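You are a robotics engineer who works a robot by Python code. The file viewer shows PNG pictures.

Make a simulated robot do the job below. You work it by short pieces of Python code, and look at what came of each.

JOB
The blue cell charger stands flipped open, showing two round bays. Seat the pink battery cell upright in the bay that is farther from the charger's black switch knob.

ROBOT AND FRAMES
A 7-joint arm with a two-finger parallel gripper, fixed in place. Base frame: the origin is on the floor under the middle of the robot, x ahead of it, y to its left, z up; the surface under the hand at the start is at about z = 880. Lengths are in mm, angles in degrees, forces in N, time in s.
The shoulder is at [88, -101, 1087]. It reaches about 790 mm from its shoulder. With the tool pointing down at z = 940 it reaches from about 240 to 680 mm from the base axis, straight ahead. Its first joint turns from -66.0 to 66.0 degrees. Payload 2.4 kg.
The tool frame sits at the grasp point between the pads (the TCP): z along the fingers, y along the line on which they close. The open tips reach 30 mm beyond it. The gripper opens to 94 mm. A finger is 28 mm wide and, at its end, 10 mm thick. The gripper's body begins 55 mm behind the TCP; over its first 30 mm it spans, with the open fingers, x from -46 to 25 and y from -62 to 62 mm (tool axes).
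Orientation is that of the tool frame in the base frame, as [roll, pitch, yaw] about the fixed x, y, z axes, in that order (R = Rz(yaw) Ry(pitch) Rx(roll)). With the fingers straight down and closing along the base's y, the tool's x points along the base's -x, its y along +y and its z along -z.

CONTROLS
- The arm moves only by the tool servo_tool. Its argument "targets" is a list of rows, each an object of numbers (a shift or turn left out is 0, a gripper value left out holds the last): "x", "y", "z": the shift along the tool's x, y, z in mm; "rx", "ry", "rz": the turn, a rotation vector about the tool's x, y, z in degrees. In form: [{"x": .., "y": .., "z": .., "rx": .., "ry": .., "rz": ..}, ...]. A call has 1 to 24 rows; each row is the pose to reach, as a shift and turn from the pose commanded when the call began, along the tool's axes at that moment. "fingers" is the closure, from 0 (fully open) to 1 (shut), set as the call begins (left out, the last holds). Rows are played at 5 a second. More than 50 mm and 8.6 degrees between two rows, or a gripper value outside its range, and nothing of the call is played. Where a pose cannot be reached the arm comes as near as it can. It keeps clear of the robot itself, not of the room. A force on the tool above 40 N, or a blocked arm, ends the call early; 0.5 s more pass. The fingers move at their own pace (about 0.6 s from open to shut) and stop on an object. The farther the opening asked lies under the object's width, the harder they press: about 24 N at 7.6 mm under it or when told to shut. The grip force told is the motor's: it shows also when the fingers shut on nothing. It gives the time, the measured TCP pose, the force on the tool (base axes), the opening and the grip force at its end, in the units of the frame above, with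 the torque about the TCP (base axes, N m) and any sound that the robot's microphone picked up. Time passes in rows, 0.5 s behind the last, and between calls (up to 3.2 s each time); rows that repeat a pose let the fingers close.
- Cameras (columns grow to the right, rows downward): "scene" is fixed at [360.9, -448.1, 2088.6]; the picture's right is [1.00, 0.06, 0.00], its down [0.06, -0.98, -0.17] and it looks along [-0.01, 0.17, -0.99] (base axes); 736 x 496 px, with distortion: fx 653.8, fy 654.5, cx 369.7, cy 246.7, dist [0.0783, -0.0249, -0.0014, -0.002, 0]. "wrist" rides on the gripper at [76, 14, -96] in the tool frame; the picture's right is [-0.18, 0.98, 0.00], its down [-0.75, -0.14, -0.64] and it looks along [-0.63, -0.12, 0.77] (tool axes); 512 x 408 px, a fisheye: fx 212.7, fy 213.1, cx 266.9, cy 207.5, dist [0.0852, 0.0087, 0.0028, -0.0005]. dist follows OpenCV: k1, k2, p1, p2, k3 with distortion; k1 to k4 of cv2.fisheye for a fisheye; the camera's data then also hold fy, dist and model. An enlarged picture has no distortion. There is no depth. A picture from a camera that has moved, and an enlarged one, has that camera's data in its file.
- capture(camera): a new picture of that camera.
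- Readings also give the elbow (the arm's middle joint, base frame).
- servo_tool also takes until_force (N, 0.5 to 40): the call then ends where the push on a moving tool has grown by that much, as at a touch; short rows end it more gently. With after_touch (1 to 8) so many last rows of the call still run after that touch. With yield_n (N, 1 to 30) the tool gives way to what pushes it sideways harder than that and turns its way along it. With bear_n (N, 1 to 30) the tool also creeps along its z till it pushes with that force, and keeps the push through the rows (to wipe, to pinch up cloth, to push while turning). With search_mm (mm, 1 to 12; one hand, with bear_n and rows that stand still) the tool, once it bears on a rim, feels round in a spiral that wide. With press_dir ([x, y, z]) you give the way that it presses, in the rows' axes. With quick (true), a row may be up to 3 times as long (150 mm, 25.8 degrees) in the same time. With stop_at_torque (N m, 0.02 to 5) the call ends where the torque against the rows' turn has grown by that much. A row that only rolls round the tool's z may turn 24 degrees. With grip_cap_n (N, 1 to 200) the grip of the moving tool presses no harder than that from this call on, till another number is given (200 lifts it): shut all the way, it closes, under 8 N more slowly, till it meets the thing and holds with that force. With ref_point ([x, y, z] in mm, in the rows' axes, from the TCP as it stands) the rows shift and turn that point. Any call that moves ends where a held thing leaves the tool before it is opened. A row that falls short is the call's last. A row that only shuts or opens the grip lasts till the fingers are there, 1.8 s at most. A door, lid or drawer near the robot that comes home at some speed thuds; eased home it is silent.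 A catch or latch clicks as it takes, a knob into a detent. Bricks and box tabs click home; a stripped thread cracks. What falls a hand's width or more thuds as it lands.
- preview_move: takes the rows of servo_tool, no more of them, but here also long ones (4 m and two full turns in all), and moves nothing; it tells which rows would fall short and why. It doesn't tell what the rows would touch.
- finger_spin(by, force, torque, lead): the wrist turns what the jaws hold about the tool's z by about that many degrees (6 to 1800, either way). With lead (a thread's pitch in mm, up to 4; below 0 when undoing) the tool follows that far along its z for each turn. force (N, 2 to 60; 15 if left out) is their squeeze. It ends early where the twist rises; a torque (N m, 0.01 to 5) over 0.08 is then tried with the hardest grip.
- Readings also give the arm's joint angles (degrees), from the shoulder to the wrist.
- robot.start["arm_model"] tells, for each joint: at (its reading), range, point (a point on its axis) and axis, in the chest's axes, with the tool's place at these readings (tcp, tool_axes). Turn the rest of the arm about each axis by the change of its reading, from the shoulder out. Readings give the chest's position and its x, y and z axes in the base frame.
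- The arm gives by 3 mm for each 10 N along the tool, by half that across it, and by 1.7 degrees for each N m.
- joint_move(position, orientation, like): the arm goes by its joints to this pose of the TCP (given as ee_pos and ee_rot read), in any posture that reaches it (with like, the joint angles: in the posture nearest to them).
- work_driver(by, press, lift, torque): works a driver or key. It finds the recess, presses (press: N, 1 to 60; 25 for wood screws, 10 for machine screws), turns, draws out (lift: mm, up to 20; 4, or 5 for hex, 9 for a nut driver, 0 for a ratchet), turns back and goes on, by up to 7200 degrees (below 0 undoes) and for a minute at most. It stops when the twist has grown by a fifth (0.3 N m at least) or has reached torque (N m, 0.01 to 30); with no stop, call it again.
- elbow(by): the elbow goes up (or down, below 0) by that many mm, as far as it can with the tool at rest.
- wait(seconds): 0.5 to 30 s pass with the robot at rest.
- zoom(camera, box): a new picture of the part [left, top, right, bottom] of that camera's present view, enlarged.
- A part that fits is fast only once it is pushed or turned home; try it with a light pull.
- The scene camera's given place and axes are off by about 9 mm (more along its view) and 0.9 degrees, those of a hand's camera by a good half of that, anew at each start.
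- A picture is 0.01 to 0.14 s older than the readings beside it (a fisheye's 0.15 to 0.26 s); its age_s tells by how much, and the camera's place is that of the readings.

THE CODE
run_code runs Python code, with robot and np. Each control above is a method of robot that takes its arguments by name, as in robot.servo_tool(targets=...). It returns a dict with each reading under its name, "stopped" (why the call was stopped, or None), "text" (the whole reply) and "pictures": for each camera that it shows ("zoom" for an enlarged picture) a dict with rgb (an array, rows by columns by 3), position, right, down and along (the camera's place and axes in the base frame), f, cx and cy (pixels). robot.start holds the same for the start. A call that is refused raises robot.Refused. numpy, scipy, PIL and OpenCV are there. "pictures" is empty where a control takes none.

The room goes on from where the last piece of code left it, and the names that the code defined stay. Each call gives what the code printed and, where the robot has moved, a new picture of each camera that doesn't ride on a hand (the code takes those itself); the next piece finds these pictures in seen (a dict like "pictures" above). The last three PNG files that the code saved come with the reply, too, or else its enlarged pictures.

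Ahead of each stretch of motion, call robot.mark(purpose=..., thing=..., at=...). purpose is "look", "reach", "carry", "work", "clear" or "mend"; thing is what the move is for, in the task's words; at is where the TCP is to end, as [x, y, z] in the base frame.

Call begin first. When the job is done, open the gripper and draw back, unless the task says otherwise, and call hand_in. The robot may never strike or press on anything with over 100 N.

Request:
begin()

```text
The code runs in /workdir/runs/start0.
time_s: 0.0
ee_pos: [276.1, -240.6, 1156.8]
ee_rot: [180.0, 0.0, -180.0]
force: [0.8, 0.3, 0.2]
moment: [0.02, -0.04, 0.01]
width: 94.0
finger_force: 0.0
joint angles: [49.2, -12.8, -11.2, 118.9, 0.0, 72.3, -36.4]
elbow: [64.2, -82.5, 1412.1]
chest position: [0.2, 0.2, 1119.4]
chest axes: [[1.0, 0.0, 0.0], [0.0, 1.0, 0.0], [0.0, 0.0, 1.0]]
at 0 s; pictures: scene
```

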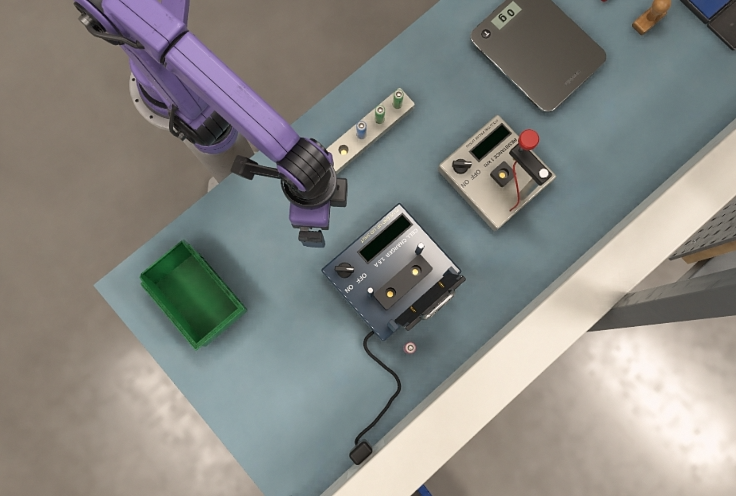

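```python
from PIL import Image
import cv2
print({k:v for k,v in robot.start.items() if k not in('pictures',)})
def save(p,n): Image.fromarray(p['rgb']).save(n)
z1=robot.zoom(camera='scene',box=[310,190,480,370]); p=z1['pictures']['zoom']; print({k:v for k,v in p.items() if k!='rgb'},p['rgb'].shape); save(p,'z1.png')
z2=robot.zoom(camera='scene',box=[360,290,460,380]); save(z2['pictures']['zoom'],'z2.png')
w0=robot.capture(camera='wrist'); p=w0['pictures']['wrist']; save(p,'w0.png'); print({k:v for k,v in p.items() if k!='rgb'})
```

```text
{'stopped': None, 'text': 'time_s: 0.0\nee_pos: [276.1, -240.6, 1156.8]\nee_rot: [180.0, 0.0, -180.0]\nforce: [0.8, 0.3, 0.2]\nmoment: [0.02, -0.04, 0.01]\nwidth: 94.0\nfinger_force: 0.0\njoint angles: [49.2, -12.8, -11.2, 118.9, 0.0, 72.3, -36.4]\nelbow: [64.2, -82.5, 1412.1]\nchest position: [0.2, 0.2, 1119.4]\nchest axes: [[1.0, 0.0, 0.0], [0.0, 1.0, 0.0], [0.0, 0.0, 1.0]]', 'time_s': 0.0, 'ee_pos': [276.1, -240.6, 1156.8], 'ee_rot': [180.0, 0.0, -180.0], 'force': [0.8, 0.3, 0.2], 'moment': [0.02, -0.04, 0.01], 'width': 94.0, 'finger_force': 0.0, 'joint angles': [49.2, -12.8, -11.2, 118.9, 0.0, 72.3, -36.4], 'elbow': [64.2, -82.5, 1412.1], 'chest position': [0.2, 0.2, 1119.4], 'chest axes': [[1.0, 0.0, 0.0], [0.0, 1.0, 0.0], [0.0, 0.0, 1.0]], 'arm_model': {'at': [49.23, -12.84, -11.2, 118.88, -0.01, 72.32, -36.39], 'range': [[-64.0, 64.0], [-129.0, 129.0], [-84.0, 118.0], [2.0, 147.0], [-164.0, 164.0], [-115.0, 115.0], [-172.0, 172.0]], 'point': [[0.0, 0.0, -113.0], [87.5, -101.5, -33.0], [87.5, -101.5, 0.0], [62.9, -83.4, 290.8], [135.4, -136.8, 289.9], [275.6, -240.1, 234.4], [275.5, -240.1, 171.4]], 'axis': [[0.0, 0.0, -1.0], [0.0, 0.0, -1.0], [0.5933, 0.805, 0.0], [0.5933, 0.805, 0.0], [0.767, -0.5653, -0.3037], [0.5932, 0.805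, -0.0001], [-0.0001, -0.0001, -1.0]], 'slides': [False, False, False, False, False, False, False], 'tcp': [275.5, -240.1, 36.4], 'tool_axes': [[-1.0, 0.0, 0.0001], [0.0, 1.0, -0.0001], [-0.0001, -0.0001, -1.0]]}}
{'position': array([ 360.9, -448.1, 2088.6]), 'right': array([0.9981, 0.0615, 0.    ]), 'down': array([ 0.0606, -0.9839, -0.1684]), 'along': array([-0.0104,  0.168 , -0.9857]), 'f': 1818.2, 'cx': 297.7, 'cy': 157.2, 'age_s': 0.101} (499, 736, 3)
{'position': array([ 198.5, -226.6, 1251.6]), 'right': array([1.854e-01, 9.827e-01, 2.000e-04]), 'down': array([ 0.7537, -0.1423,  0.6417]), 'along': array([ 0.6306, -0.1188, -0.767 ]), 'f': 212.7, 'cx': 266.9, 'cy': 207.5, 'fy': 213.1, 'dist': array([ 0.0852,  0.0087,  0.0028, -0.0005]), 'model': 'fisheye', 'age_s': 0.218}
at 0 s; pictures: z1.png, z2.png, w0.png
```

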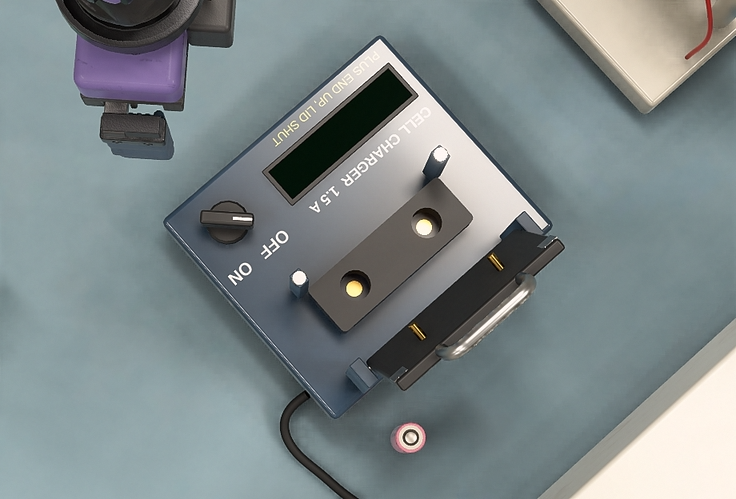

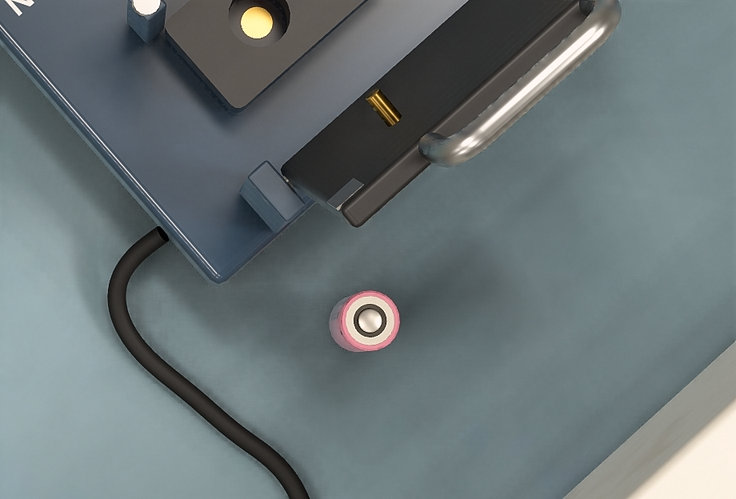

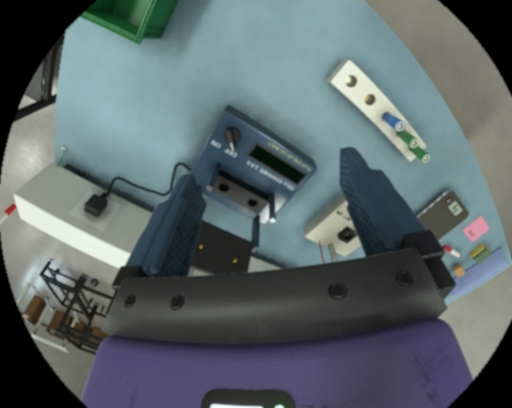

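```python
print({k:v for k,v in z2['pictures']['zoom'].items() if k!='rgb'})
z3=robot.zoom(camera='wrist',box=[150,90,340,290]); p=z3['pictures']['zoom']; save(p,'z3.png'); print({k:v for k,v in p.items() if k!='rgb'},p['rgb'].shape)
z4=robot.zoom(camera='wrist',box=[10,130,210,290]); p=z4['pictures']['zoom']; save(p,'z4.png'); print({k:v for k,v in p.items() if k!='rgb'},p['rgb'].shape)
z5=robot.zoom(camera='scene',box=[280,280,560,490]); p=z5['pictures']['zoom']; save(p,'z5.png'); print({k:v for k,v in p.items() if k!='rgb'},p['rgb'].shape)
```

```text
{'position': array([ 360.9, -448.1, 2088.6]), 'right': array([0.9981, 0.0615, 0.    ]), 'down': array([ 0.0606, -0.9839, -0.1684]), 'along': array([-0.0104,  0.168 , -0.9857]), 'f': 3641.3, 'cx': 143.5, 'cy': -240.9, 'age_s': 0.101}
{'position': array([ 198.5, -226.6, 1251.6]), 'right': array([1.854e-01, 9.827e-01, 2.000e-04]), 'down': array([ 0.7537, -0.1423,  0.6417]), 'along': array([ 0.6306, -0.1188, -0.767 ]), 'f': 472.0, 'cx': 317.8, 'cy': 306.0, 'age_s': 0.218} (512, 512, 3)
{'position': array([ 198.5, -226.6, 1251.6]), 'right': array([1.854e-01, 9.827e-01, 2.000e-04]), 'down': array([ 0.7537, -0.1423,  0.6417]), 'along': array([ 0.6306, -0.1188, -0.767 ]), 'f': 119.4, 'cx': 255.8, 'cy': 255.8, 'age_s': 0.218} (512, 512, 3)
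{'position': array([ 360.9, -448.1, 2088.6]), 'right': array([0.9981, 0.0615, 0.    ]), 'down': array([ 0.0606, -0.9839, -0.1684]), 'along': array([-0.0104,  0.168 , -0.9857]), 'f': 1571.0, 'cx': 247.8, 'cy': -79.8, 'age_s': 0.101} (499, 736, 3)
at 0 s; pictures: z3.png, z4.png, z5.png
```

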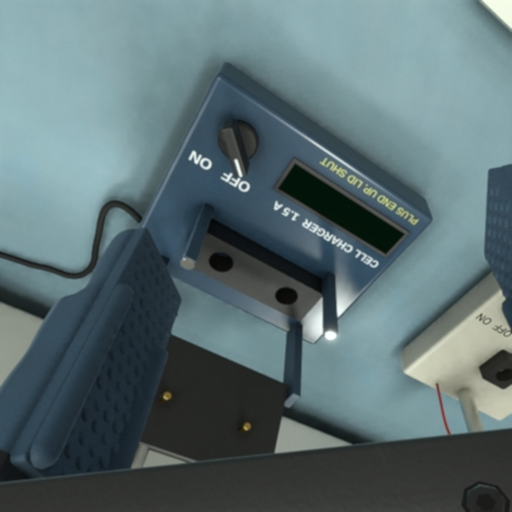

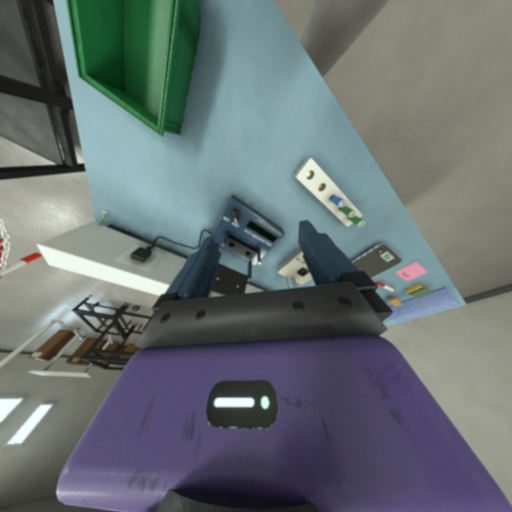

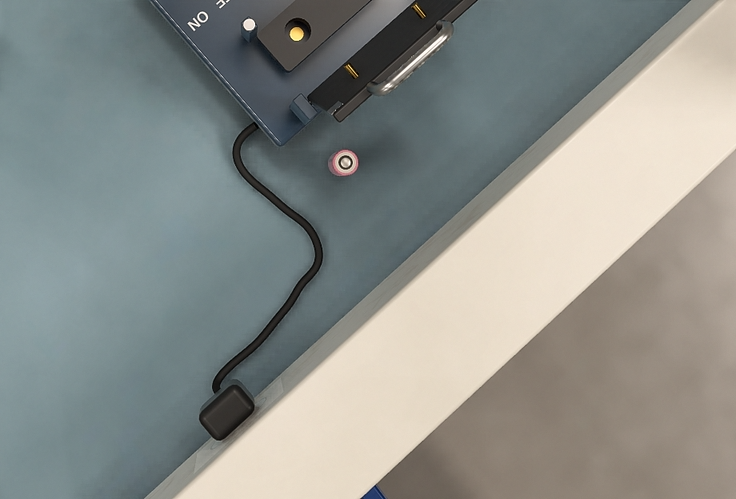

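```python
def ray(p,u,v):
    if p.get('model')=='fisheye':
        K=np.array([[p['f'],0,p['cx']],[0,p['fy'],p['cy']],[0,0,1.]])
        x,y=cv2.fisheye.undistortPoints(np.array([[[u,v]]],float),K,np.array(p['dist'],float))[0,0]
    elif 'dist' in p:
        K=np.array([[p['f'],0,p['cx']],[0,p.get('fy',p['f']),p['cy']],[0,0,1.]])
        x,y=cv2.undistortPoints(np.array([[[u,v]]],float),K,np.array(p['dist'],float))[0,0]
    else:
        x,y=(u-p['cx'])/p['f'],(v-p['cy'])/p['f']
    d=x*np.array(p['right'])+y*np.array(p['down'])+np.array(p['along'])
    return np.array(p['position'],float),d/np.linalg.norm(d)
def onz(p,u,v,z):
    o,d=ray(p,u,v); return o+d*(z-o[2])/d[2]
def tri(*rays):
    A=np.zeros((3,3));b=np.zeros(3)
    for o,d in rays:
        M=np.eye(3)-np.outer(d,d);A+=M;b+=M@o
    X=np.linalg.solve(A,b)
    return X,[round(float(np.linalg.norm(np.cross(X-o,d))),1) for o,d in rays]
def proj(p,X):
    X=np.atleast_2d(np.array(X,float))-p['position']
    c=np.stack([X@p['right'],X@p['down'],X@p['along']],1)
    K=np.array([[p['f'],0,p['cx']],[0,p.get('fy',p['f']),p['cy']],[0,0,1.]])
    if p.get('model')=='fisheye':
        return cv2.fisheye.projectPoints(c[None],np.zeros(3),np.zeros(3),K,np.array(p['dist'],float))[0][0]
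    return cv2.projectPoints(c,np.zeros(3),np.zeros(3),K,np.array(p.get('dist',np.zeros(5)),float))[0][:,0]
np.set_printoptions(precision=1,suppress=True)
Z1=z1['pictures']['zoom'];Z2=z2['pictures']['zoom'];Z3=z3['pictures']['zoom'];Z4=z4['pictures']['zoom'];Z5=z5['pictures']['zoom'];W0=w0['pictures']['wrist']
for n,a,b in [('A',(166,221),(222,74)),('B',(380,39),(430,222)),('P1',(299,278),(188,263)),('P2',(441,153),(331,335)),('bayN',(355,284),(220,262)),('bayF',(426,223),(287,296)),('pin1',(413,327),(167,396)),('pin2',(492,258),(246,426)),('hinge',(525,222),(292,400)),('knobtip',(252,219),(241,176))]:
    print(n,*tri(ray(Z1,*a),ray(Z3,*b)))
print('plug',*tri(ray(Z5,228,412),ray(W0,95,206)))
for z in(930,945): print('cell',onz(Z2,371,320,z))
print('cellbase',onz(Z2,358,324,880))
z6=robot.zoom(camera='scene',box=[370,235,450,315]); Z6=z6['pictures']['zoom']; save(Z6,'z6.png');print({k:v for k,v in Z6.items() if k!='rgb'})
Image.fromarray(W0['rgb']).resize((1536,1224),Image.BICUBIC).save('w0b.png')
```

```text
A [ 265.6 -298.8  932.2] [1.8, 1.8]
B [ 397.1 -172.2  929.3] [3.2, 3.2]
P1 [ 353.3 -338.  1003.9] [2.1, 2.1]
P2 [ 434.9 -258.  1001.2] [3.3, 3.3]
bayN [ 387.8 -335.3  954.9] [3.0, 3.0]
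bayF [ 431.1 -293.6  952.1] [2.4, 2.4]
pin1 [ 420.3 -366.9 1052.9] [2.0, 2.0]
pin2 [ 463.5 -325.4 1051.4] [2.7, 2.7]
hinge [ 485.9 -298.6 1014.6] [2.9, 2.9]
knobtip [ 321.3 -298.6  960.6] [2.4, 2.4]
plug [ 355.5 -598.8  981.1] [1.2, 1.2]
cell [ 431.1 -424.9  930. ]
cell [ 430.2 -425.2  945. ]
cellbase [ 429.9 -425.4  880. ]
{'position': array([ 360.9, -448.1, 2088.6]), 'right': array([1. , 0.1, 0. ]), 'down': array([ 0.1, -1. , -0.2]), 'along': array([-0. ,  0.2, -1. ]), 'f': 4086.0, 'cx': 116.1, 'cy': 72.8, 'age_s': 0.101}
at 0 s; pictures: z6.png, w0b.png
```

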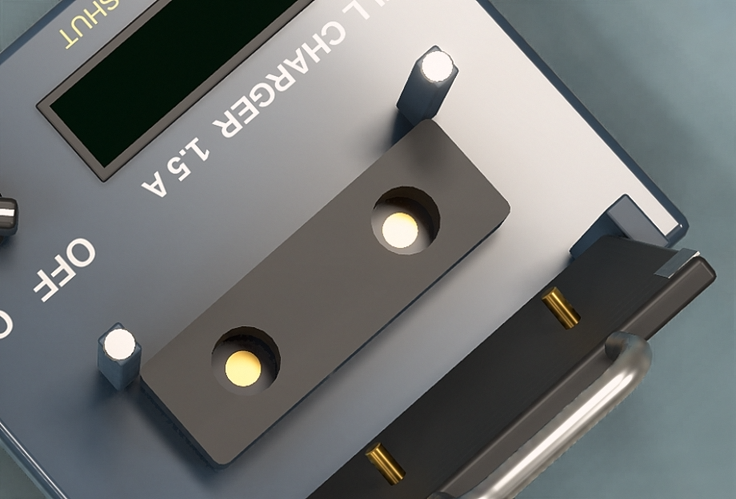

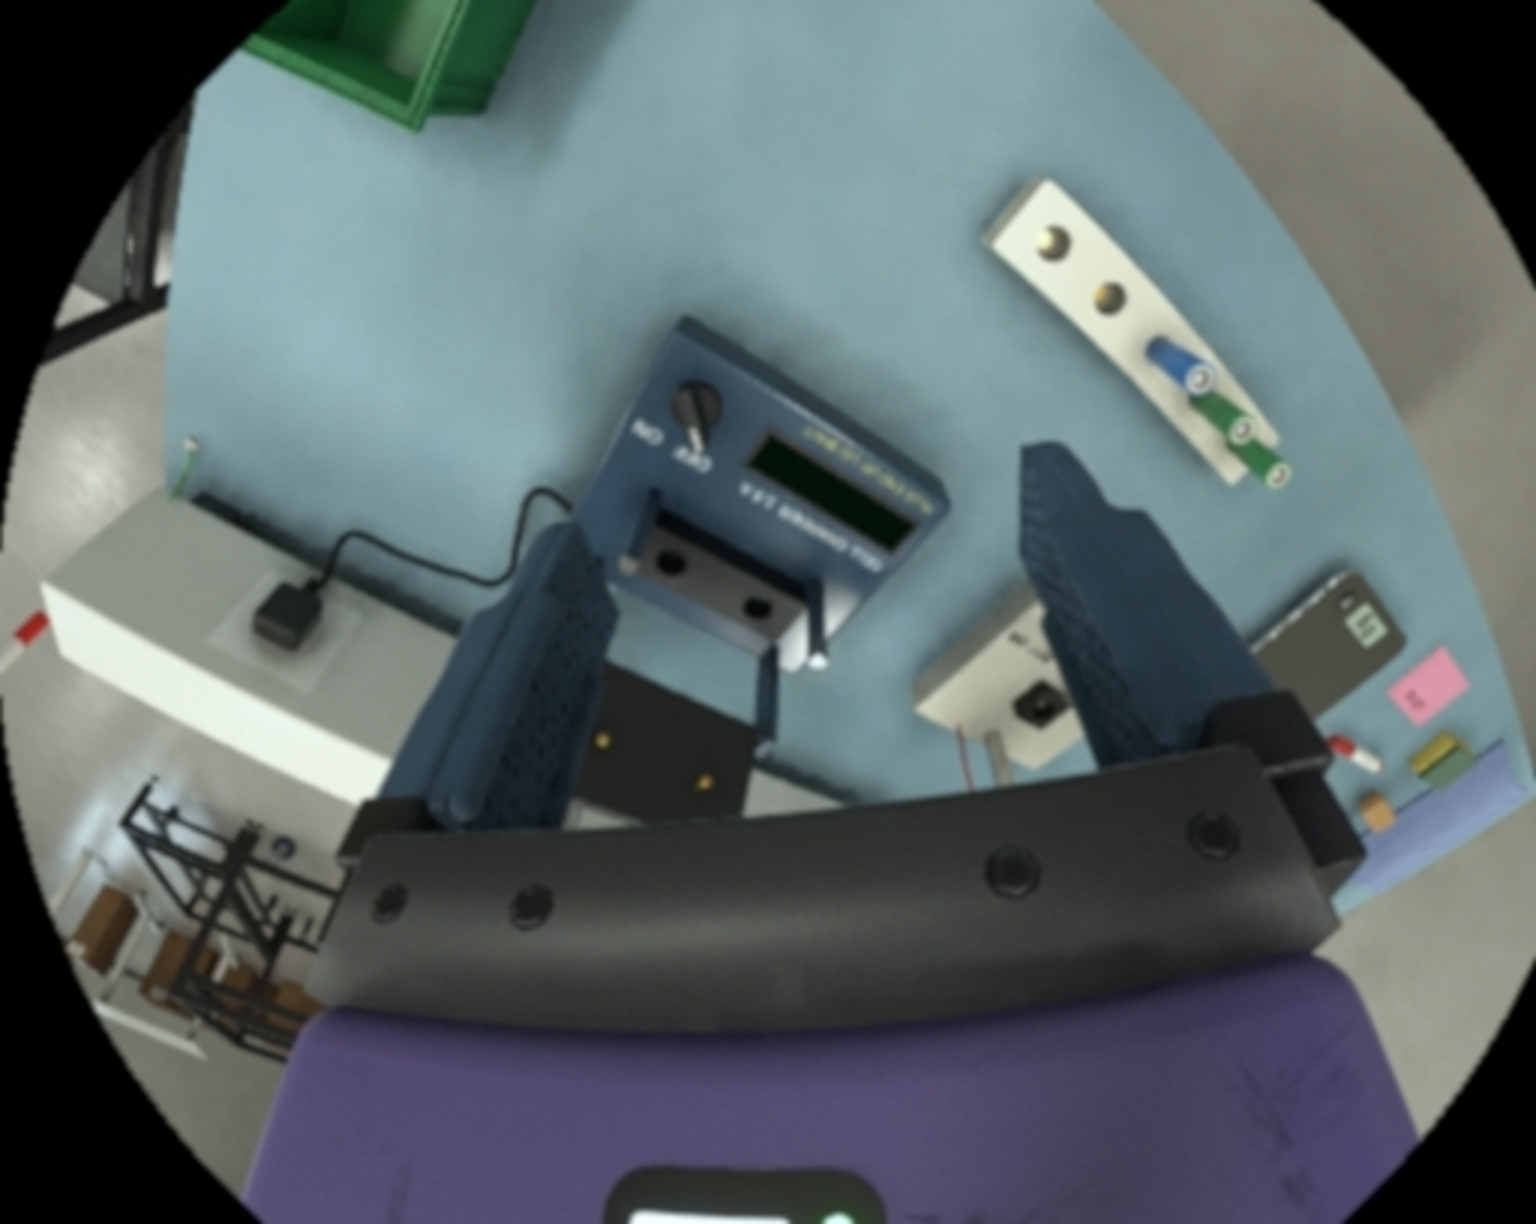

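```python
z7=robot.zoom(camera='scene',box=[215,125,375,260]); Z7=z7['pictures']['zoom']; save(Z7,'z7.png');print({k:v for k,v in Z7.items() if k!='rgb'})
O=np.array([409.5,-314.5,0]); a=np.radians(43.9); U=np.array([np.cos(a),np.sin(a),0]); V=np.array([np.sin(a),-np.cos(a),0])
bn=onz(Z6,246,361,953); bf=onz(Z6,405.5,220.5,953); print(bn,bf,np.linalg.norm(bf-bn),np.degrees(np.arctan2(*(bf-bn)[[1,0]])))
O=(bn+bf)/2;O[2]=0; U=(bf-bn)/np.linalg.norm(bf-bn); V=np.array([U[1],-U[0],0])
def uv(X): X=np.array(X)-O; return np.array([X@U,X@V,X[2]])
print('cell',uv(onz(Z2,371,320,945)))
print('base corners',uv(onz(Z1,334,418,930)),uv(onz(Z1,164,221,930)),uv(onz(Z1,380,37,930)),uv(onz(Z1,553,226,930)))
print('hinge post top',[uv(onz(Z2,*q,1016)) for q in [(249,177),(268,161),(306,204),(287,221)]])
for z in (1080,1100): print('lid top',z,[uv(onz(Z2,*q,z)) for q in [(341,209),(357,228)]],[uv(onz(Z6,*q,z)) for q in [(700,255),(717,275)]],'handle',uv(onz(Z2,450,166,z-15)),uv(onz(Z2,620,20,z-15)))
print('lid low',uv(onz(Z2,283,170,1012)))
print('wall base',uv(onz(Z5,145,497,880)),uv(onz(Z5,690,0,880)),uv(onz(Z2,563,497,880)))
for z in (1050,1080,1110): print('wall top',z,uv(onz(Z5,175,497,z)),uv(onz(Z5,722,0,z)),'w',uv(onz(W0,42/3,583/3,z)),uv(onz(W0,388/3,765/3,z)))
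print('wall base w',uv(onz(W0,200/3,495/3,880)),uv(onz(W0,460/3,625/3,880)))
print('plug',uv([355.5,-598.8,981.1]))
z8=robot.zoom(camera='scene',box=[390,328,430,368]); Z8=z8['pictures']['zoom']; save(Z8,'z8.png');print({k:v for k,v in Z8.items() if k!='rgb'})
```

```text
{'position': array([ 360.9, -448.1, 2088.6]), 'right': array([1. , 0.1, 0. ]), 'down': array([ 0.1, -1. , -0.2]), 'along': array([-0. ,  0.2, -1. ]), 'f': 2429.0, 'cx': 643.7, 'cy': 449.9, 'age_s': 0.101}
[ 390.  -333.6  953. ] [ 432.4 -291.5  953. ] 59.786400308149176 44.83711366927656
cell [-66.   93.2 945. ]
base corners [-93.7  52.5 930. ] [ -92.7 -113.5  930. ] [  92.3 -112.4  930. ] [ 92.9  53.9 930. ]
hinge post top [array([ -69.2,   36.8, 1016. ]), array([ -61.9,   36.9, 1016. ]), array([ -61.9,   53.7, 1016. ]), array([ -69.4,   53.7, 1016. ])]
lid top 1080 [array([ -59.7,   61.4, 1080. ]), array([ -59.9,   68.2, 1080. ])] [array([  61.1,   61.5, 1080. ]), array([  60.8,   68. , 1080. ])] handle [ -27.8   72.7 1065. ] [  35.7   73.9 1065. ]
lid top 1100 [array([ -61.1,   61.4, 1100. ]), array([ -61.3,   68.1, 1100. ])] [array([  57.2,   61.5, 1100. ]), array([  57. ,   67.8, 1100. ])] handle [ -29.8   72.5 1085. ] [  32.4   73.7 1085. ]
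lid low [ -60.1   41.7 1012. ]
wall base [-335.5  178.5  880. ] [220.6 178.5 880. ] [-53.4 178.7 880. ]
wall top 1050 [-292.5  174.4 1050. ] [ 187.1  176.  1050. ] w [-378.2  154.8 1050. ] [-133.6  156.2 1050. ]
wall top 1080 [-287.9  171.1 1080. ] [ 177.9  172.6 1080. ] w [-335.4  100.4 1080. ] [-127.2  101.6 1080. ]
wall top 1110 [-283.2  167.9 1110. ] [ 168.7  169.3 1110. ] w [-292.5   45.9 1110. ] [-120.7   46.9 1110. ]
wall base w [-390.9  209.7  880. ] [-143.   205.6  880. ]
plug [-241.4  163.7  981.1]
{'position': array([ 360.9, -448.1, 2088.6]), 'right': array([1. , 0.1, 0. ]), 'down': array([ 0.1, -1. , -0.2]), 'along': array([-0. ,  0.2, -1. ]), 'f': 8196.5, 'cx': -137.3, 'cy': -1017.4, 'age_s': 0.101}
at 0 s; pictures: z7.png, z8.png
```

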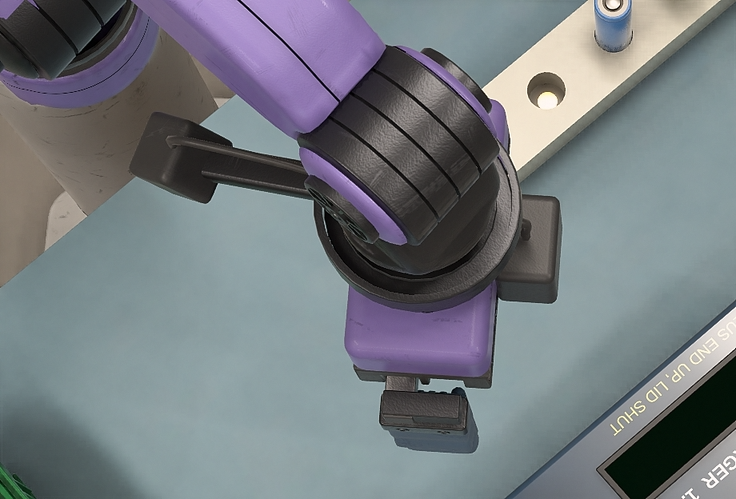

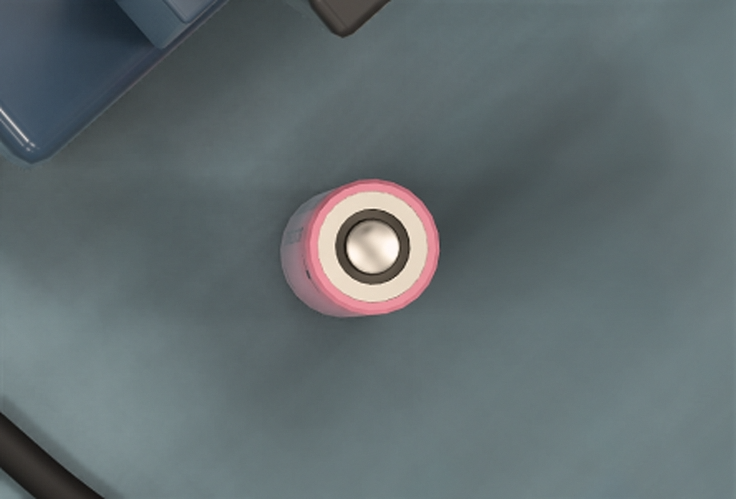

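```python
from scipy.spatial.transform import Rotation as Rot, Slerp
def pose(r): return np.array(r['ee_pos'],float),Rot.from_euler('xyz',r['ee_rot'],degrees=True).as_matrix()
P0,R0=pose(robot.start)
def ony(p,u,v,y,P,R):
    o,d=ray(p,u,v); o=R.T@(o-P); d=R.T@d; return o+d*(y-o[1])/d[1]
for q in [(1020,450),(1022,545),(1100,765),(1190,745)]: print('R',ony(W0,q[0]/3-.33,q[1]/3-.33,47,P0,R0))
for q in [(578,515),(618,605),(560,825),(470,820)]: print('L',ony(W0,q[0]/3-.33,q[1]/3-.33,-47,P0,R0))
for n,q,z in [('rail',(490,386),1213),('rail',(356,379),1213),('purple',(350,340),1265),('purple',(490,345),1265),('box',(560,200),1245),('box',(556,300),1215),('cam',(130,170),1252),('cam',(155,113),1252),('cam',(212,203),1252),('cam',(225,140),1252),('carrier',(383,422),1213),('carrier',(466,430),1213),('finger',(478,452),1170)]:
    print(n,R0.T@(onz(Z7,*q,z)-P0))
im=W0['rgb'].astype(float); im=(255*(im/255)**0.6).astype(np.uint8)
Image.fromarray(im[130:300,100:460]).resize((1440,680),Image.BICUBIC).save('f.png')
```

```text
R [19.6 47.  19.3]
R [-1.7 47.  17.1]
R [-10.1  47.  -35. ]
R [ 19.1  47.  -54.4]
L [ 19.5 -47.   24.1]
L [ -6.1 -47.   24. ]
L [-10.1 -47.  -35. ]
L [ 12.3 -47.  -48.7]
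rail [-17.7 -38.  -56.2]
rail [ 31.6 -38.4 -56.2]
purple [  27.9  -34.8 -108.2]
purple [ -20.7  -33.6 -108.2]
box [-40.3  25.2 -88.2]
box [-39.9  -4.6 -58.2]
cam [113.   24.9 -95.2]
cam [106.1  46.4 -95.2]
cam [ 82.7  14.5 -95.2]
cam [ 80.2  38.  -95.2]
carrier [ 20.4 -53.8 -56.2]
carrier [-10.2 -54.9 -56.2]
finger [-11.7 -55.7 -13.2]
at 0 s; pictures: f.png
```

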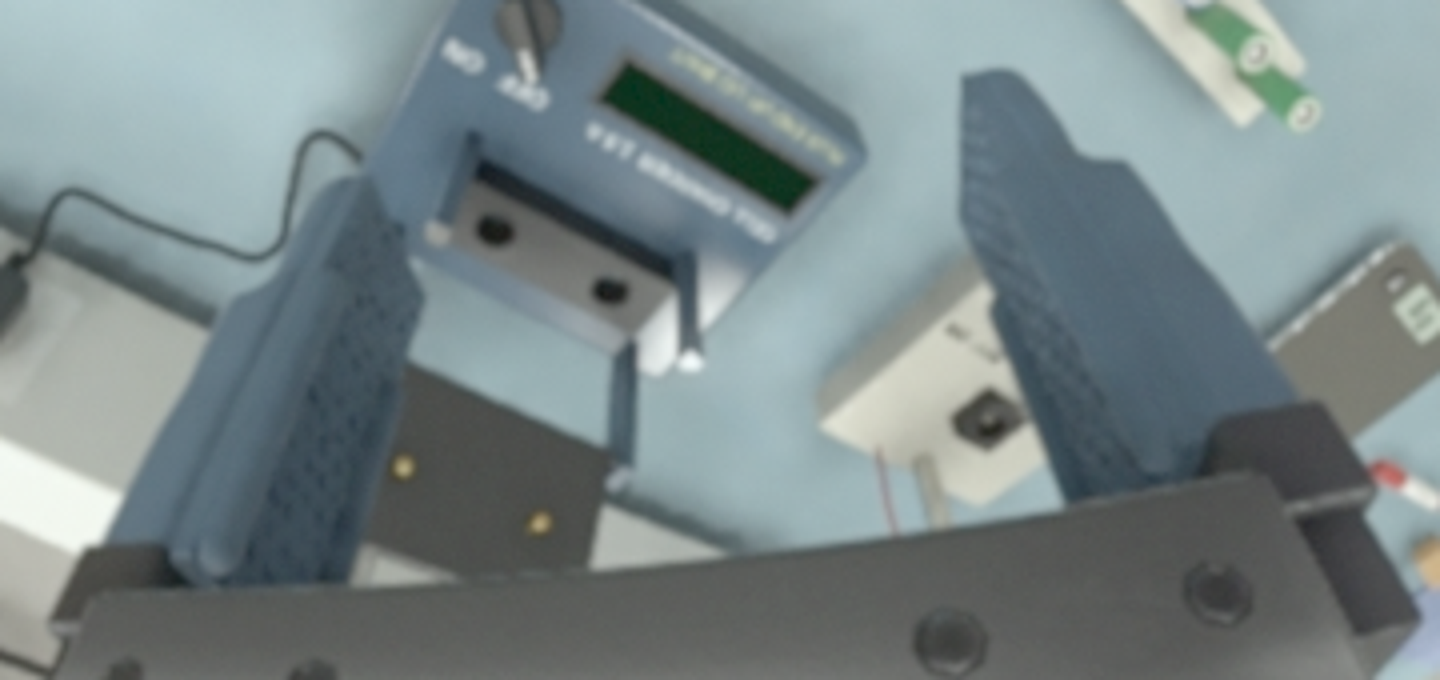

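```python
Zv=np.array([0,0,1.])
def Rtool(az,th):
    t=np.array([np.cos(np.radians(az)),np.sin(np.radians(az)),0]); s,c=np.sin(np.radians(th)),np.cos(np.radians(th))
    z=-t*s-Zv*c; x=t*c-Zv*s; return np.stack([x,np.cross(z,x),z],1)
def boxpts(x,y,z,st=4):
    g=np.meshgrid(*[np.linspace(a,b,max(2,int(abs(b-a)/st)+1)) for a,b in (x,y,z)],indexing='ij')
    P=np.stack([k.ravel() for k in g],1)
    m=np.zeros(len(P),bool)
    for i,(a,b) in enumerate((x,y,z)): m|=np.isclose(P[:,i],a)|np.isclose(P[:,i],b)
    return P[m]
def hand(w):
    h=w/2
    return {'tip+':boxpts((-14,14),(h,h+11),(8,30)),'tip-':boxpts((-14,14),(-h-11,-h),(8,30)),
     'f+':boxpts((-16,16),(h,h+17),(-55,8)),'f-':boxpts((-16,16),(-h-17,-h),(-55,8)),
     'body':boxpts((-26,26),(-50,50),(-125,-55)),'box':boxpts((-46,-25),(-20,20),(-105,-55)),
     'cam':boxpts((60,108),(-4,38),(-135,-82)),'wrist':boxpts((-40,40),(-40,40),(-240,-125))}
OBS={'base':((-94,94),(-114,54),(880,931)),'block':((-52,52),(-18,18),(930,954)),'P1':((-62,-52),(-28,-17),(930,1004)),'P2':((52,62),(-28,-17),(930,1004)),
 'H1':((-70,-61),(36,54),(930,1018)),'H2':((61,70),(36,54),(930,1018)),'lidlo':((-61,61),(41,60),(1005,1050)),'lidhi':((-61,61),(50,69),(1050,1092)),'pins':((-33,33),(43,56),(1047,1057)),
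 'handle':((-38,38),(60,82),(1050,1115)),'wall':((-400,600),(175,250),(880,1045)),'plug':((-262,-220),(145,178),(950,1000)),'knob':((-82,-46),(-95,-58),(930,962)),'table':((-900,900),(-400,180),(800,880))}
def clear(P,R,w,n=4):
    out=[]
    for k,pts in hand(w).items():
        X=pts@R.T+P-O; Q=np.stack([X@U,X@V,X[:,2]],1)
        for o,b in OBS.items():
            b=np.array(b,float); d=np.linalg.norm(np.maximum(0,np.maximum(b[:,0]-Q,Q-b[:,1])),axis=1).min(); out.append((round(float(d),1),k,o))
    return sorted(out)[:n]
cell=onz(Z2,371,320,945)
for th in (25,30,35):
  for gz in (12,):
    for az in (215,225,235):
        R=Rtool(az,th); G=cell.copy();G[2]=930; print('pick',th,gz,az,clear(G-R[:,2]*gz,R,40))
    for az in (150,165,180,195):
        R=Rtool(az,th); G=bf.copy();G[2]=982; print('  place',th,gz,az,clear(G-R[:,2]*gz,R,32))
```

```text
pick 25 12 215 [(0.0, 'body', 'H1'), (0.0, 'f+', 'base'), (1.0, 'f+', 'H1'), (2.8, 'body', 'lidlo')]
pick 25 12 225 [(0.8, 'body', 'H1'), (2.2, 'f+', 'H1'), (2.2, 'f+', 'base'), (8.2, 'tip+', 'H1')]
pick 25 12 235 [(0.8, 'f+', 'H1'), (3.8, 'f+', 'base'), (5.1, 'tip+', 'base'), (6.8, 'tip+', 'H1')]
  place 25 12 150 [(0.0, 'f+', 'P2'), (0.0, 'tip+', 'P2'), (5.8, 'tip+', 'block'), (5.8, 'tip-', 'block')]
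  place 25 12 165 [(0.0, 'f+', 'P2'), (0.7, 'tip+', 'P2'), (5.8, 'tip+', 'block'), (5.8, 'tip-', 'block')]
  place 25 12 180 [(0.0, 'f+', 'P2'), (0.6, 'tip+', 'P2'), (5.8, 'tip+', 'block'), (5.8, 'tip-', 'block')]
  place 25 12 195 [(0.0, 'f+', 'P2'), (0.0, 'tip+', 'P2'), (2.0, 'body', 'pins'), (2.7, 'body', 'lidlo')]
pick 30 12 215 [(0.0, 'body', 'H1'), (0.0, 'f+', 'base'), (1.0, 'f+', 'H1'), (6.3, 'tip+', 'base')]
pick 30 12 225 [(2.2, 'f+', 'H1'), (2.2, 'f+', 'base'), (7.1, 'body', 'H1'), (8.2, 'tip+', 'H1')]
pick 30 12 235 [(0.7, 'f+', 'H1'), (3.8, 'f+', 'base'), (5.0, 'tip+', 'base'), (6.7, 'tip+', 'H1')]
  place 30 12 150 [(0.0, 'f+', 'P2'), (0.0, 'tip+', 'P2'), (5.4, 'tip+', 'block'), (5.4, 'tip-', 'block')]
  place 30 12 165 [(0.0, 'f+', 'P2'), (0.7, 'tip+', 'P2'), (5.4, 'tip+', 'block'), (5.4, 'tip-', 'block')]
  place 30 12 180 [(0.0, 'f+', 'P2'), (0.7, 'tip+', 'P2'), (5.4, 'tip+', 'block'), (5.4, 'tip-', 'block')]
  place 30 12 195 [(0.0, 'f+', 'P2'), (0.0, 'tip+', 'P2'), (4.3, 'body', 'lidlo'), (5.1, 'body', 'pins')]
pick 35 12 215 [(0.0, 'f+', 'base'), (1.0, 'f+', 'H1'), (4.3, 'body', 'H1'), (6.3, 'tip+', 'base')]
pick 35 12 225 [(2.2, 'f+', 'H1'), (2.2, 'f+', 'base'), (8.2, 'tip+', 'H1'), (8.2, 'tip+', 'base')]
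pick 35 12 235 [(0.9, 'f+', 'H1'), (3.8, 'f+', 'base'), (4.9, 'tip+', 'base'), (6.7, 'tip+', 'H1')]
  place 35 12 150 [(0.0, 'f+', 'P2'), (0.0, 'tip+', 'P2'), (5.2, 'tip+', 'block'), (5.2, 'tip-', 'block')]
  place 35 12 165 [(0.0, 'f+', 'P2'), (0.7, 'tip+', 'P2'), (5.2, 'tip+', 'block'), (5.2, 'tip-', 'block')]
  place 35 12 180 [(0.0, 'f+', 'P2'), (0.6, 'tip+', 'P2'), (5.2, 'tip+', 'block'), (5.2, 'tip-', 'block')]
  place 35 12 195 [(0.0, 'f+', 'P2'), (0.0, 'tip+', 'P2'), (5.2, 'tip+', 'block'), (5.2, 'tip-', 'block')]
at 0 s; pictures: none, as the robot has not moved
```

```python
def onx(p,u,v,x,P,R):
    o,d=ray(p,u,v); o=R.T@(o-P); d=R.T@d; return o+d*(x-o[0])/d[0]
for q in [(962,75),(1015,70),(1050,110),(1078,155),(1125,162),(1200,265),(1290,400),(1150,475)]: print('R',onx(W0,100+q[0]/4-.4,130+q[1]/4-.4,18,P0,R0))
for q in [(368,175),(325,185),(275,270),(238,297),(108,540),(215,585)]: print('L',onx(W0,100+q[0]/4-.4,130+q[1]/4-.4,18,P0,R0))
print('P2',uv(onz(Z6,437,66,1002)),'P1',uv(onz(Z6,119,344,1002)),'block',[uv(onz(Z6,*q,953)) for q in [(428,115),(513,208),(221,470),(137,377)]])
def hand(w):
    h=w/2
    return {'tip+':boxpts((-14,14),(h,h+11),(8,30),2),'tip-':boxpts((-14,14),(-h-11,-h),(8,30),2),
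     'f+':boxpts((-15,15),(h,h+16),(-55,8),2),'f-':boxpts((-15,15),(-h-16,-h),(-55,8),2),
     'body':boxpts((-26,26),(-50,50),(-125,-55)),'box':boxpts((-46,-25),(-20,20),(-105,-55)),
     'cam':boxpts((60,108),(-4,38),(-135,-82)),'wrist':boxpts((-40,40),(-40,40),(-240,-125))}
OBS['P2']=((53,61),(-27,-19),(930,1004));OBS['P1']=((-61,-53),(-27,-19),(930,1004))
for th in (28,32,36):
  for gz in (16,):
    for az in (220,228,236):
        R=Rtool(az,th); G=cell.copy();G[2]=932; print('pick',th,gz,az,clear(G-R[:,2]*gz,R,32))
    for az in (80,90,100,110,120,135,165,175,185):
        R=Rtool(az,th); G=bf.copy();G[2]=985; print('  place',th,gz,az,clear(G-R[:,2]*gz,R,26,3))
```

```text
R [18.  48.7 24.2]
R [18.  57.1 23.6]
R [18.  57.6  9.9]
R [18.  56.8 -2.7]
R [18.  62.1 -5.7]
R [ 18.   61.5 -27.5]
R [ 18.   61.1 -47.9]
R [ 18.   44.4 -53.1]
L [ 18.  -48.3  24.4]
L [ 18.  -56.4  24.1]
L [ 18.  -56.5   0.4]
L [ 18.  -60.8  -4.9]
L [ 18.  -60.6 -47.7]
L [ 18.  -42.7 -54. ]
P2 [  57.5  -23.  1002. ] P1 [ -56.7  -23.1 1002. ] block [array([ 54.7, -18.1, 953. ]), array([ 54.9,  17.3, 953. ]), array([-55.2,  18.1, 953. ]), array([-55.7, -16.7, 953. ])]
pick 28 16 220 [(2.1, 'body', 'H1'), (6.0, 'f+', 'base'), (6.7, 'f+', 'H1'), (11.0, 'tip+', 'base')]
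pick 28 16 228 [(6.9, 'f+', 'H1'), (8.3, 'f+', 'base'), (8.6, 'body', 'H1'), (11.2, 'tip+', 'base')]
pick 28 16 236 [(6.0, 'f+', 'H1'), (9.1, 'tip+', 'base'), (10.5, 'tip+', 'H1'), (10.8, 'f+', 'base')]
  place 28 16 80 [(7.8, 'f-', 'P2'), (12.1, 'tip+', 'block'), (12.1, 'tip-', 'block')]
  place 28 16 90 [(8.4, 'f+', 'P2'), (12.1, 'tip+', 'block'), (12.1, 'tip-', 'block')]
  place 28 16 100 [(3.9, 'f+', 'P2'), (12.1, 'tip+', 'block'), (12.1, 'tip-', 'block')]
  place 28 16 110 [(0.4, 'f+', 'P2'), (10.8, 'tip+', 'P2'), (12.1, 'tip+', 'block')]
  place 28 16 120 [(0.0, 'f+', 'P2'), (8.2, 'tip+', 'P2'), (12.1, 'tip+', 'block')]
  place 28 16 135 [(0.0, 'f+', 'P2'), (2.8, 'tip+', 'P2'), (12.1, 'tip+', 'block')]
  place 28 16 165 [(0.5, 'f+', 'P2'), (5.5, 'tip+', 'P2'), (12.1, 'tip+', 'block')]
  place 28 16 175 [(0.9, 'f+', 'P2'), (5.9, 'tip+', 'P2'), (12.1, 'tip+', 'block')]
  place 28 16 185 [(0.5, 'f+', 'P2'), (5.4, 'tip+', 'P2'), (11.6, 'body', 'pins')]
pick 32 16 220 [(5.9, 'f+', 'base'), (6.7, 'f+', 'H1'), (7.3, 'body', 'H1'), (11.0, 'tip+', 'base')]
pick 32 16 228 [(6.9, 'f+', 'H1'), (8.2, 'f+', 'base'), (11.2, 'tip+', 'base'), (11.9, 'tip+', 'H1')]
pick 32 16 236 [(6.2, 'f+', 'H1'), (9.0, 'tip+', 'base'), (10.5, 'tip+', 'H1'), (10.6, 'f+', 'base')]
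  place 32 16 80 [(5.9, 'f-', 'P2'), (11.7, 'tip+', 'block'), (11.7, 'tip-', 'block')]
  place 32 16 90 [(6.6, 'f+', 'P2'), (11.5, 'f-', 'P2'), (11.7, 'tip+', 'block')]
  place 32 16 100 [(2.0, 'f+', 'P2'), (11.7, 'tip+', 'block'), (11.7, 'tip-', 'block')]
  place 32 16 110 [(0.0, 'f+', 'P2'), (10.8, 'tip+', 'P2'), (11.7, 'tip+', 'block')]
  place 32 16 120 [(0.0, 'f+', 'P2'), (8.2, 'tip+', 'P2'), (11.7, 'tip+', 'block')]
  place 32 16 135 [(0.0, 'f+', 'P2'), (2.8, 'tip+', 'P2'), (11.7, 'tip+', 'block')]
  place 32 16 165 [(0.5, 'f+', 'P2'), (5.5, 'tip+', 'P2'), (11.7, 'tip+', 'block')]
  place 32 16 175 [(0.9, 'f+', 'P2'), (5.9, 'tip+', 'P2'), (11.7, 'tip+', 'block')]
  place 32 16 185 [(0.4, 'f+', 'P2'), (5.4, 'tip+', 'P2'), (11.7, 'tip+', 'block')]
pick 36 16 220 [(5.8, 'f+', 'base'), (6.7, 'f+', 'H1'), (11.0, 'tip+', 'base'), (11.7, 'tip+', 'H1')]
pick 36 16 228 [(6.9, 'f+', 'H1'), (8.1, 'f+', 'base'), (11.2, 'tip+', 'base'), (11.9, 'tip+', 'H1')]
pick 36 16 236 [(6.4, 'f+', 'H1'), (8.9, 'tip+', 'base'), (10.4, 'f+', 'base'), (10.5, 'tip+', 'H1')]
  place 36 16 80 [(4.6, 'f-', 'P2'), (11.1, 'f+', 'P2'), (11.4, 'tip+', 'block')]
  place 36 16 90 [(5.0, 'f+', 'P2'), (10.6, 'f-', 'P2'), (11.4, 'tip+', 'block')]
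  place 36 16 100 [(0.0, 'f+', 'P2'), (11.4, 'tip+', 'block'), (11.4, 'tip-', 'block')]
  place 36 16 110 [(0.0, 'f+', 'P2'), (10.9, 'tip+', 'P2'), (11.4, 'tip+', 'block')]
  place 36 16 120 [(0.0, 'f+', 'P2'), (8.3, 'tip+', 'P2'), (11.4, 'tip+', 'block')]
  place 36 16 135 [(0.0, 'f+', 'P2'), (2.9, 'tip+', 'P2'), (11.4, 'tip+', 'block')]
  place 36 16 165 [(0.5, 'f+', 'P2'), (5.5, 'tip+', 'P2'), (11.4, 'tip+', 'block')]
  place 36 16 175 [(0.9, 'f+', 'P2'), (5.9, 'tip+', 'P2'), (11.4, 'tip+', 'block')]
  place 36 16 185 [(0.5, 'f+', 'P2'), (5.4, 'tip+', 'P2'), (11.4, 'tip+', 'block')]
at 0 s; pictures: none, as the robot has not moved
```

```python
from scipy.interpolate import CubicSpline
corr=np.array([5.,-9,0]); O=O+corr; cell=cell+corr; bf=bf+corr; bn=bn+corr
def xyz(u,v,z): return O+u*U+v*V+z*Zv
def rows_from(P,R,poses):
    out=[]
    for p,r in poses:
        d=R.T@(p-P); w=Rot.from_matrix(R.T@r).as_rotvec(degrees=True)
        out.append(dict(zip(('x','y','z','rx','ry','rz'),map(float,[*d,*w]))))
    return out
def bez(C,s):
    C=[np.array(c,float) for c in C]
    while len(C)>1: C=[a*(1-s)+b*s for a,b in zip(C[:-1],C[1:])]
    return C[0]
def ease(n): t=np.arange(1,n+1)/n; return 0.35*t+0.65*(3*t*t-2*t**3)
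def check(P,R,poses,w):
    for p,r in poses:
        print(uv(p),round(np.linalg.norm(p-P),1),round(np.degrees(Rot.from_matrix(R.T@r).magnitude()),1),clear(p,r,w,2)); P,R=p,r
TH=31; AZ=228; GZ=16
Rg=Rtool(AZ,TH); G=cell.copy(); G[2]=932; Pg=G-Rg[:,2]*GZ; Ppre=Pg-Rg[:,2]*75
C=[P0,xyz(-130,-40,1155),Ppre-Rg[:,2]*110,Ppre]
poses=[(bez(C,s),Rtool(180+(AZ-180)*min(1,s/0.85),TH*min(1,s/0.85))) for s in ease(14)]
check(P0,R0,poses,40)
rows=rows_from(P0,R0,poses)
print(Ppre,Pg)
print(robot.preview_move(targets=rows)['text'])
Rp=Rtool(178,TH); Gp=bf.copy(); Gp[2]=975
print(robot.preview_move(targets=rows_from(P0,R0,poses+[(Pg,Rg),(Pg-Rg[:,2]*130,Rg),(Gp-Rp[:,2]*GZ+60*Zv,Rp),(Gp-Rp[:,2]*GZ,Rp)]))['text'])
```

```text
[ -51.2 -144.1 1156.4] 15.0 2.3 [(149.0, 'tip-', 'P1'), (165.1, 'tip-', 'lidhi')]
[ -63.8 -125.8 1155.3] 22.3 3.5 [(138.7, 'tip-', 'P1'), (146.5, 'tip-', 'lidhi')]
[ -78.7 -102.3 1152.6] 28.0 4.4 [(123.7, 'tip-', 'lidhi'), (128.7, 'tip-', 'P1')]
[ -94.3  -74.8 1147.9] 32.0 5.2 [(99.4, 'tip-', 'lidhi'), (106.7, 'f-', 'lidhi')]
[-109.2  -45.  1140.8] 34.1 5.8 [(76.9, 'tip-', 'lidhi'), (86.7, 'f-', 'lidhi')]
[-122.   -14.5 1130.8] 34.5 6.1 [(61.3, 'tip-', 'lidhi'), (73.0, 'f-', 'lidhi')]
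[-131.6   14.5 1118.1] 33.2 6.3 [(55.5, 'tip-', 'lidhi'), (64.7, 'tip+', 'lidhi')]
[-137.4   40.4 1102.9] 30.6 6.3 [(54.7, 'tip+', 'lidhi'), (56.7, 'tip-', 'lidhi')]
[-139.2   61.7 1085.9] 27.3 6.1 [(51.1, 'tip+', 'lidhi'), (52.2, 'tip+', 'lidlo')]
[-137.1   77.6 1067.8] 24.1 5.8 [(48.9, 'tip+', 'lidlo'), (49.0, 'tip+', 'lidhi')]
[-132.1   88.  1049.9] 21.3 5.2 [(38.7, 'tip+', 'H1'), (45.0, 'tip+', 'lidlo')]
[-125.3   93.6 1033.4] 18.7 0.1 [(30.4, 'tip+', 'H1'), (36.2, 'body', 'wall')]
[-118.3   95.6 1019.6] 15.6 0.0 [(24.4, 'tip+', 'H1'), (27.9, 'body', 'wall')]
[-112.8   95.8 1010. ] 11.1 0.0 [(19.5, 'tip+', 'H1'), (26.5, 'body', 'wall')]
[ 403.8 -469.  1010. ] [ 429.7 -440.3  945.7]
every row is in reach
every row is in reach
at 0 s; pictures: scene
```

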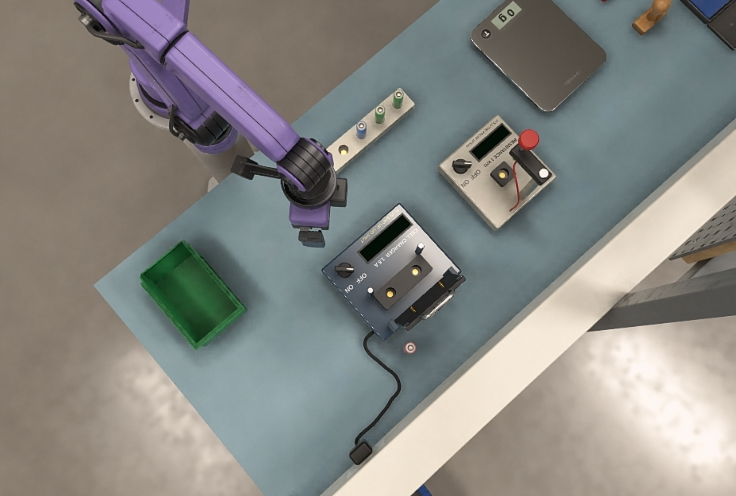

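```python
robot.mark(purpose='reach',thing='pink battery cell',at=[float(x) for x in Pg])
r1=robot.servo_tool(targets=rows,fingers=1-34/94)
print(r1['text'],r1['stopped'])
Pc,Rc=poses[-1]
w1=robot.capture(camera='wrist'); W1=w1['pictures']['wrist']
Image.fromarray(W1['rgb']).resize((1536,1224),Image.BICUBIC).save('w1.png')
print(proj(W1,[cell,cell-65*Zv,bn,bf]))
z9=robot.zoom(camera='scene',box=[290,290,450,450]); Z9=z9['pictures']['zoom']; save(Z9,'z9.png')
```

```text
time_s: 3.3
ee_pos: [403.1, -469.7, 1008.8]
ee_rot: [-179.9, 31.1, -132.2]
force: [0.0, -0.2, 0.1]
moment: [0.03, 0.06, -0.02]
width: 33.5
finger_force: 0.0
joint angles: [53.9, 5.6, 54.1, 61.2, 30.4, 76.8, -117.7]
elbow: [207.0, -325.8, 1270.4]
joints allow a turn about the tool's z of: [290.0, -50.0]
chest position: [0.2, 0.2, 1119.4]
chest axes: [[1.0, 0.0, 0.0], [0.0, 1.0, 0.0], [0.0, 0.0, 1.0]] None
[[268.5 156.6]
 [262.5 105.6]
 [359.2 171.3]
 [346.3 192.8]]
at 3 s; pictures: scene, w1.png, z9.png
```

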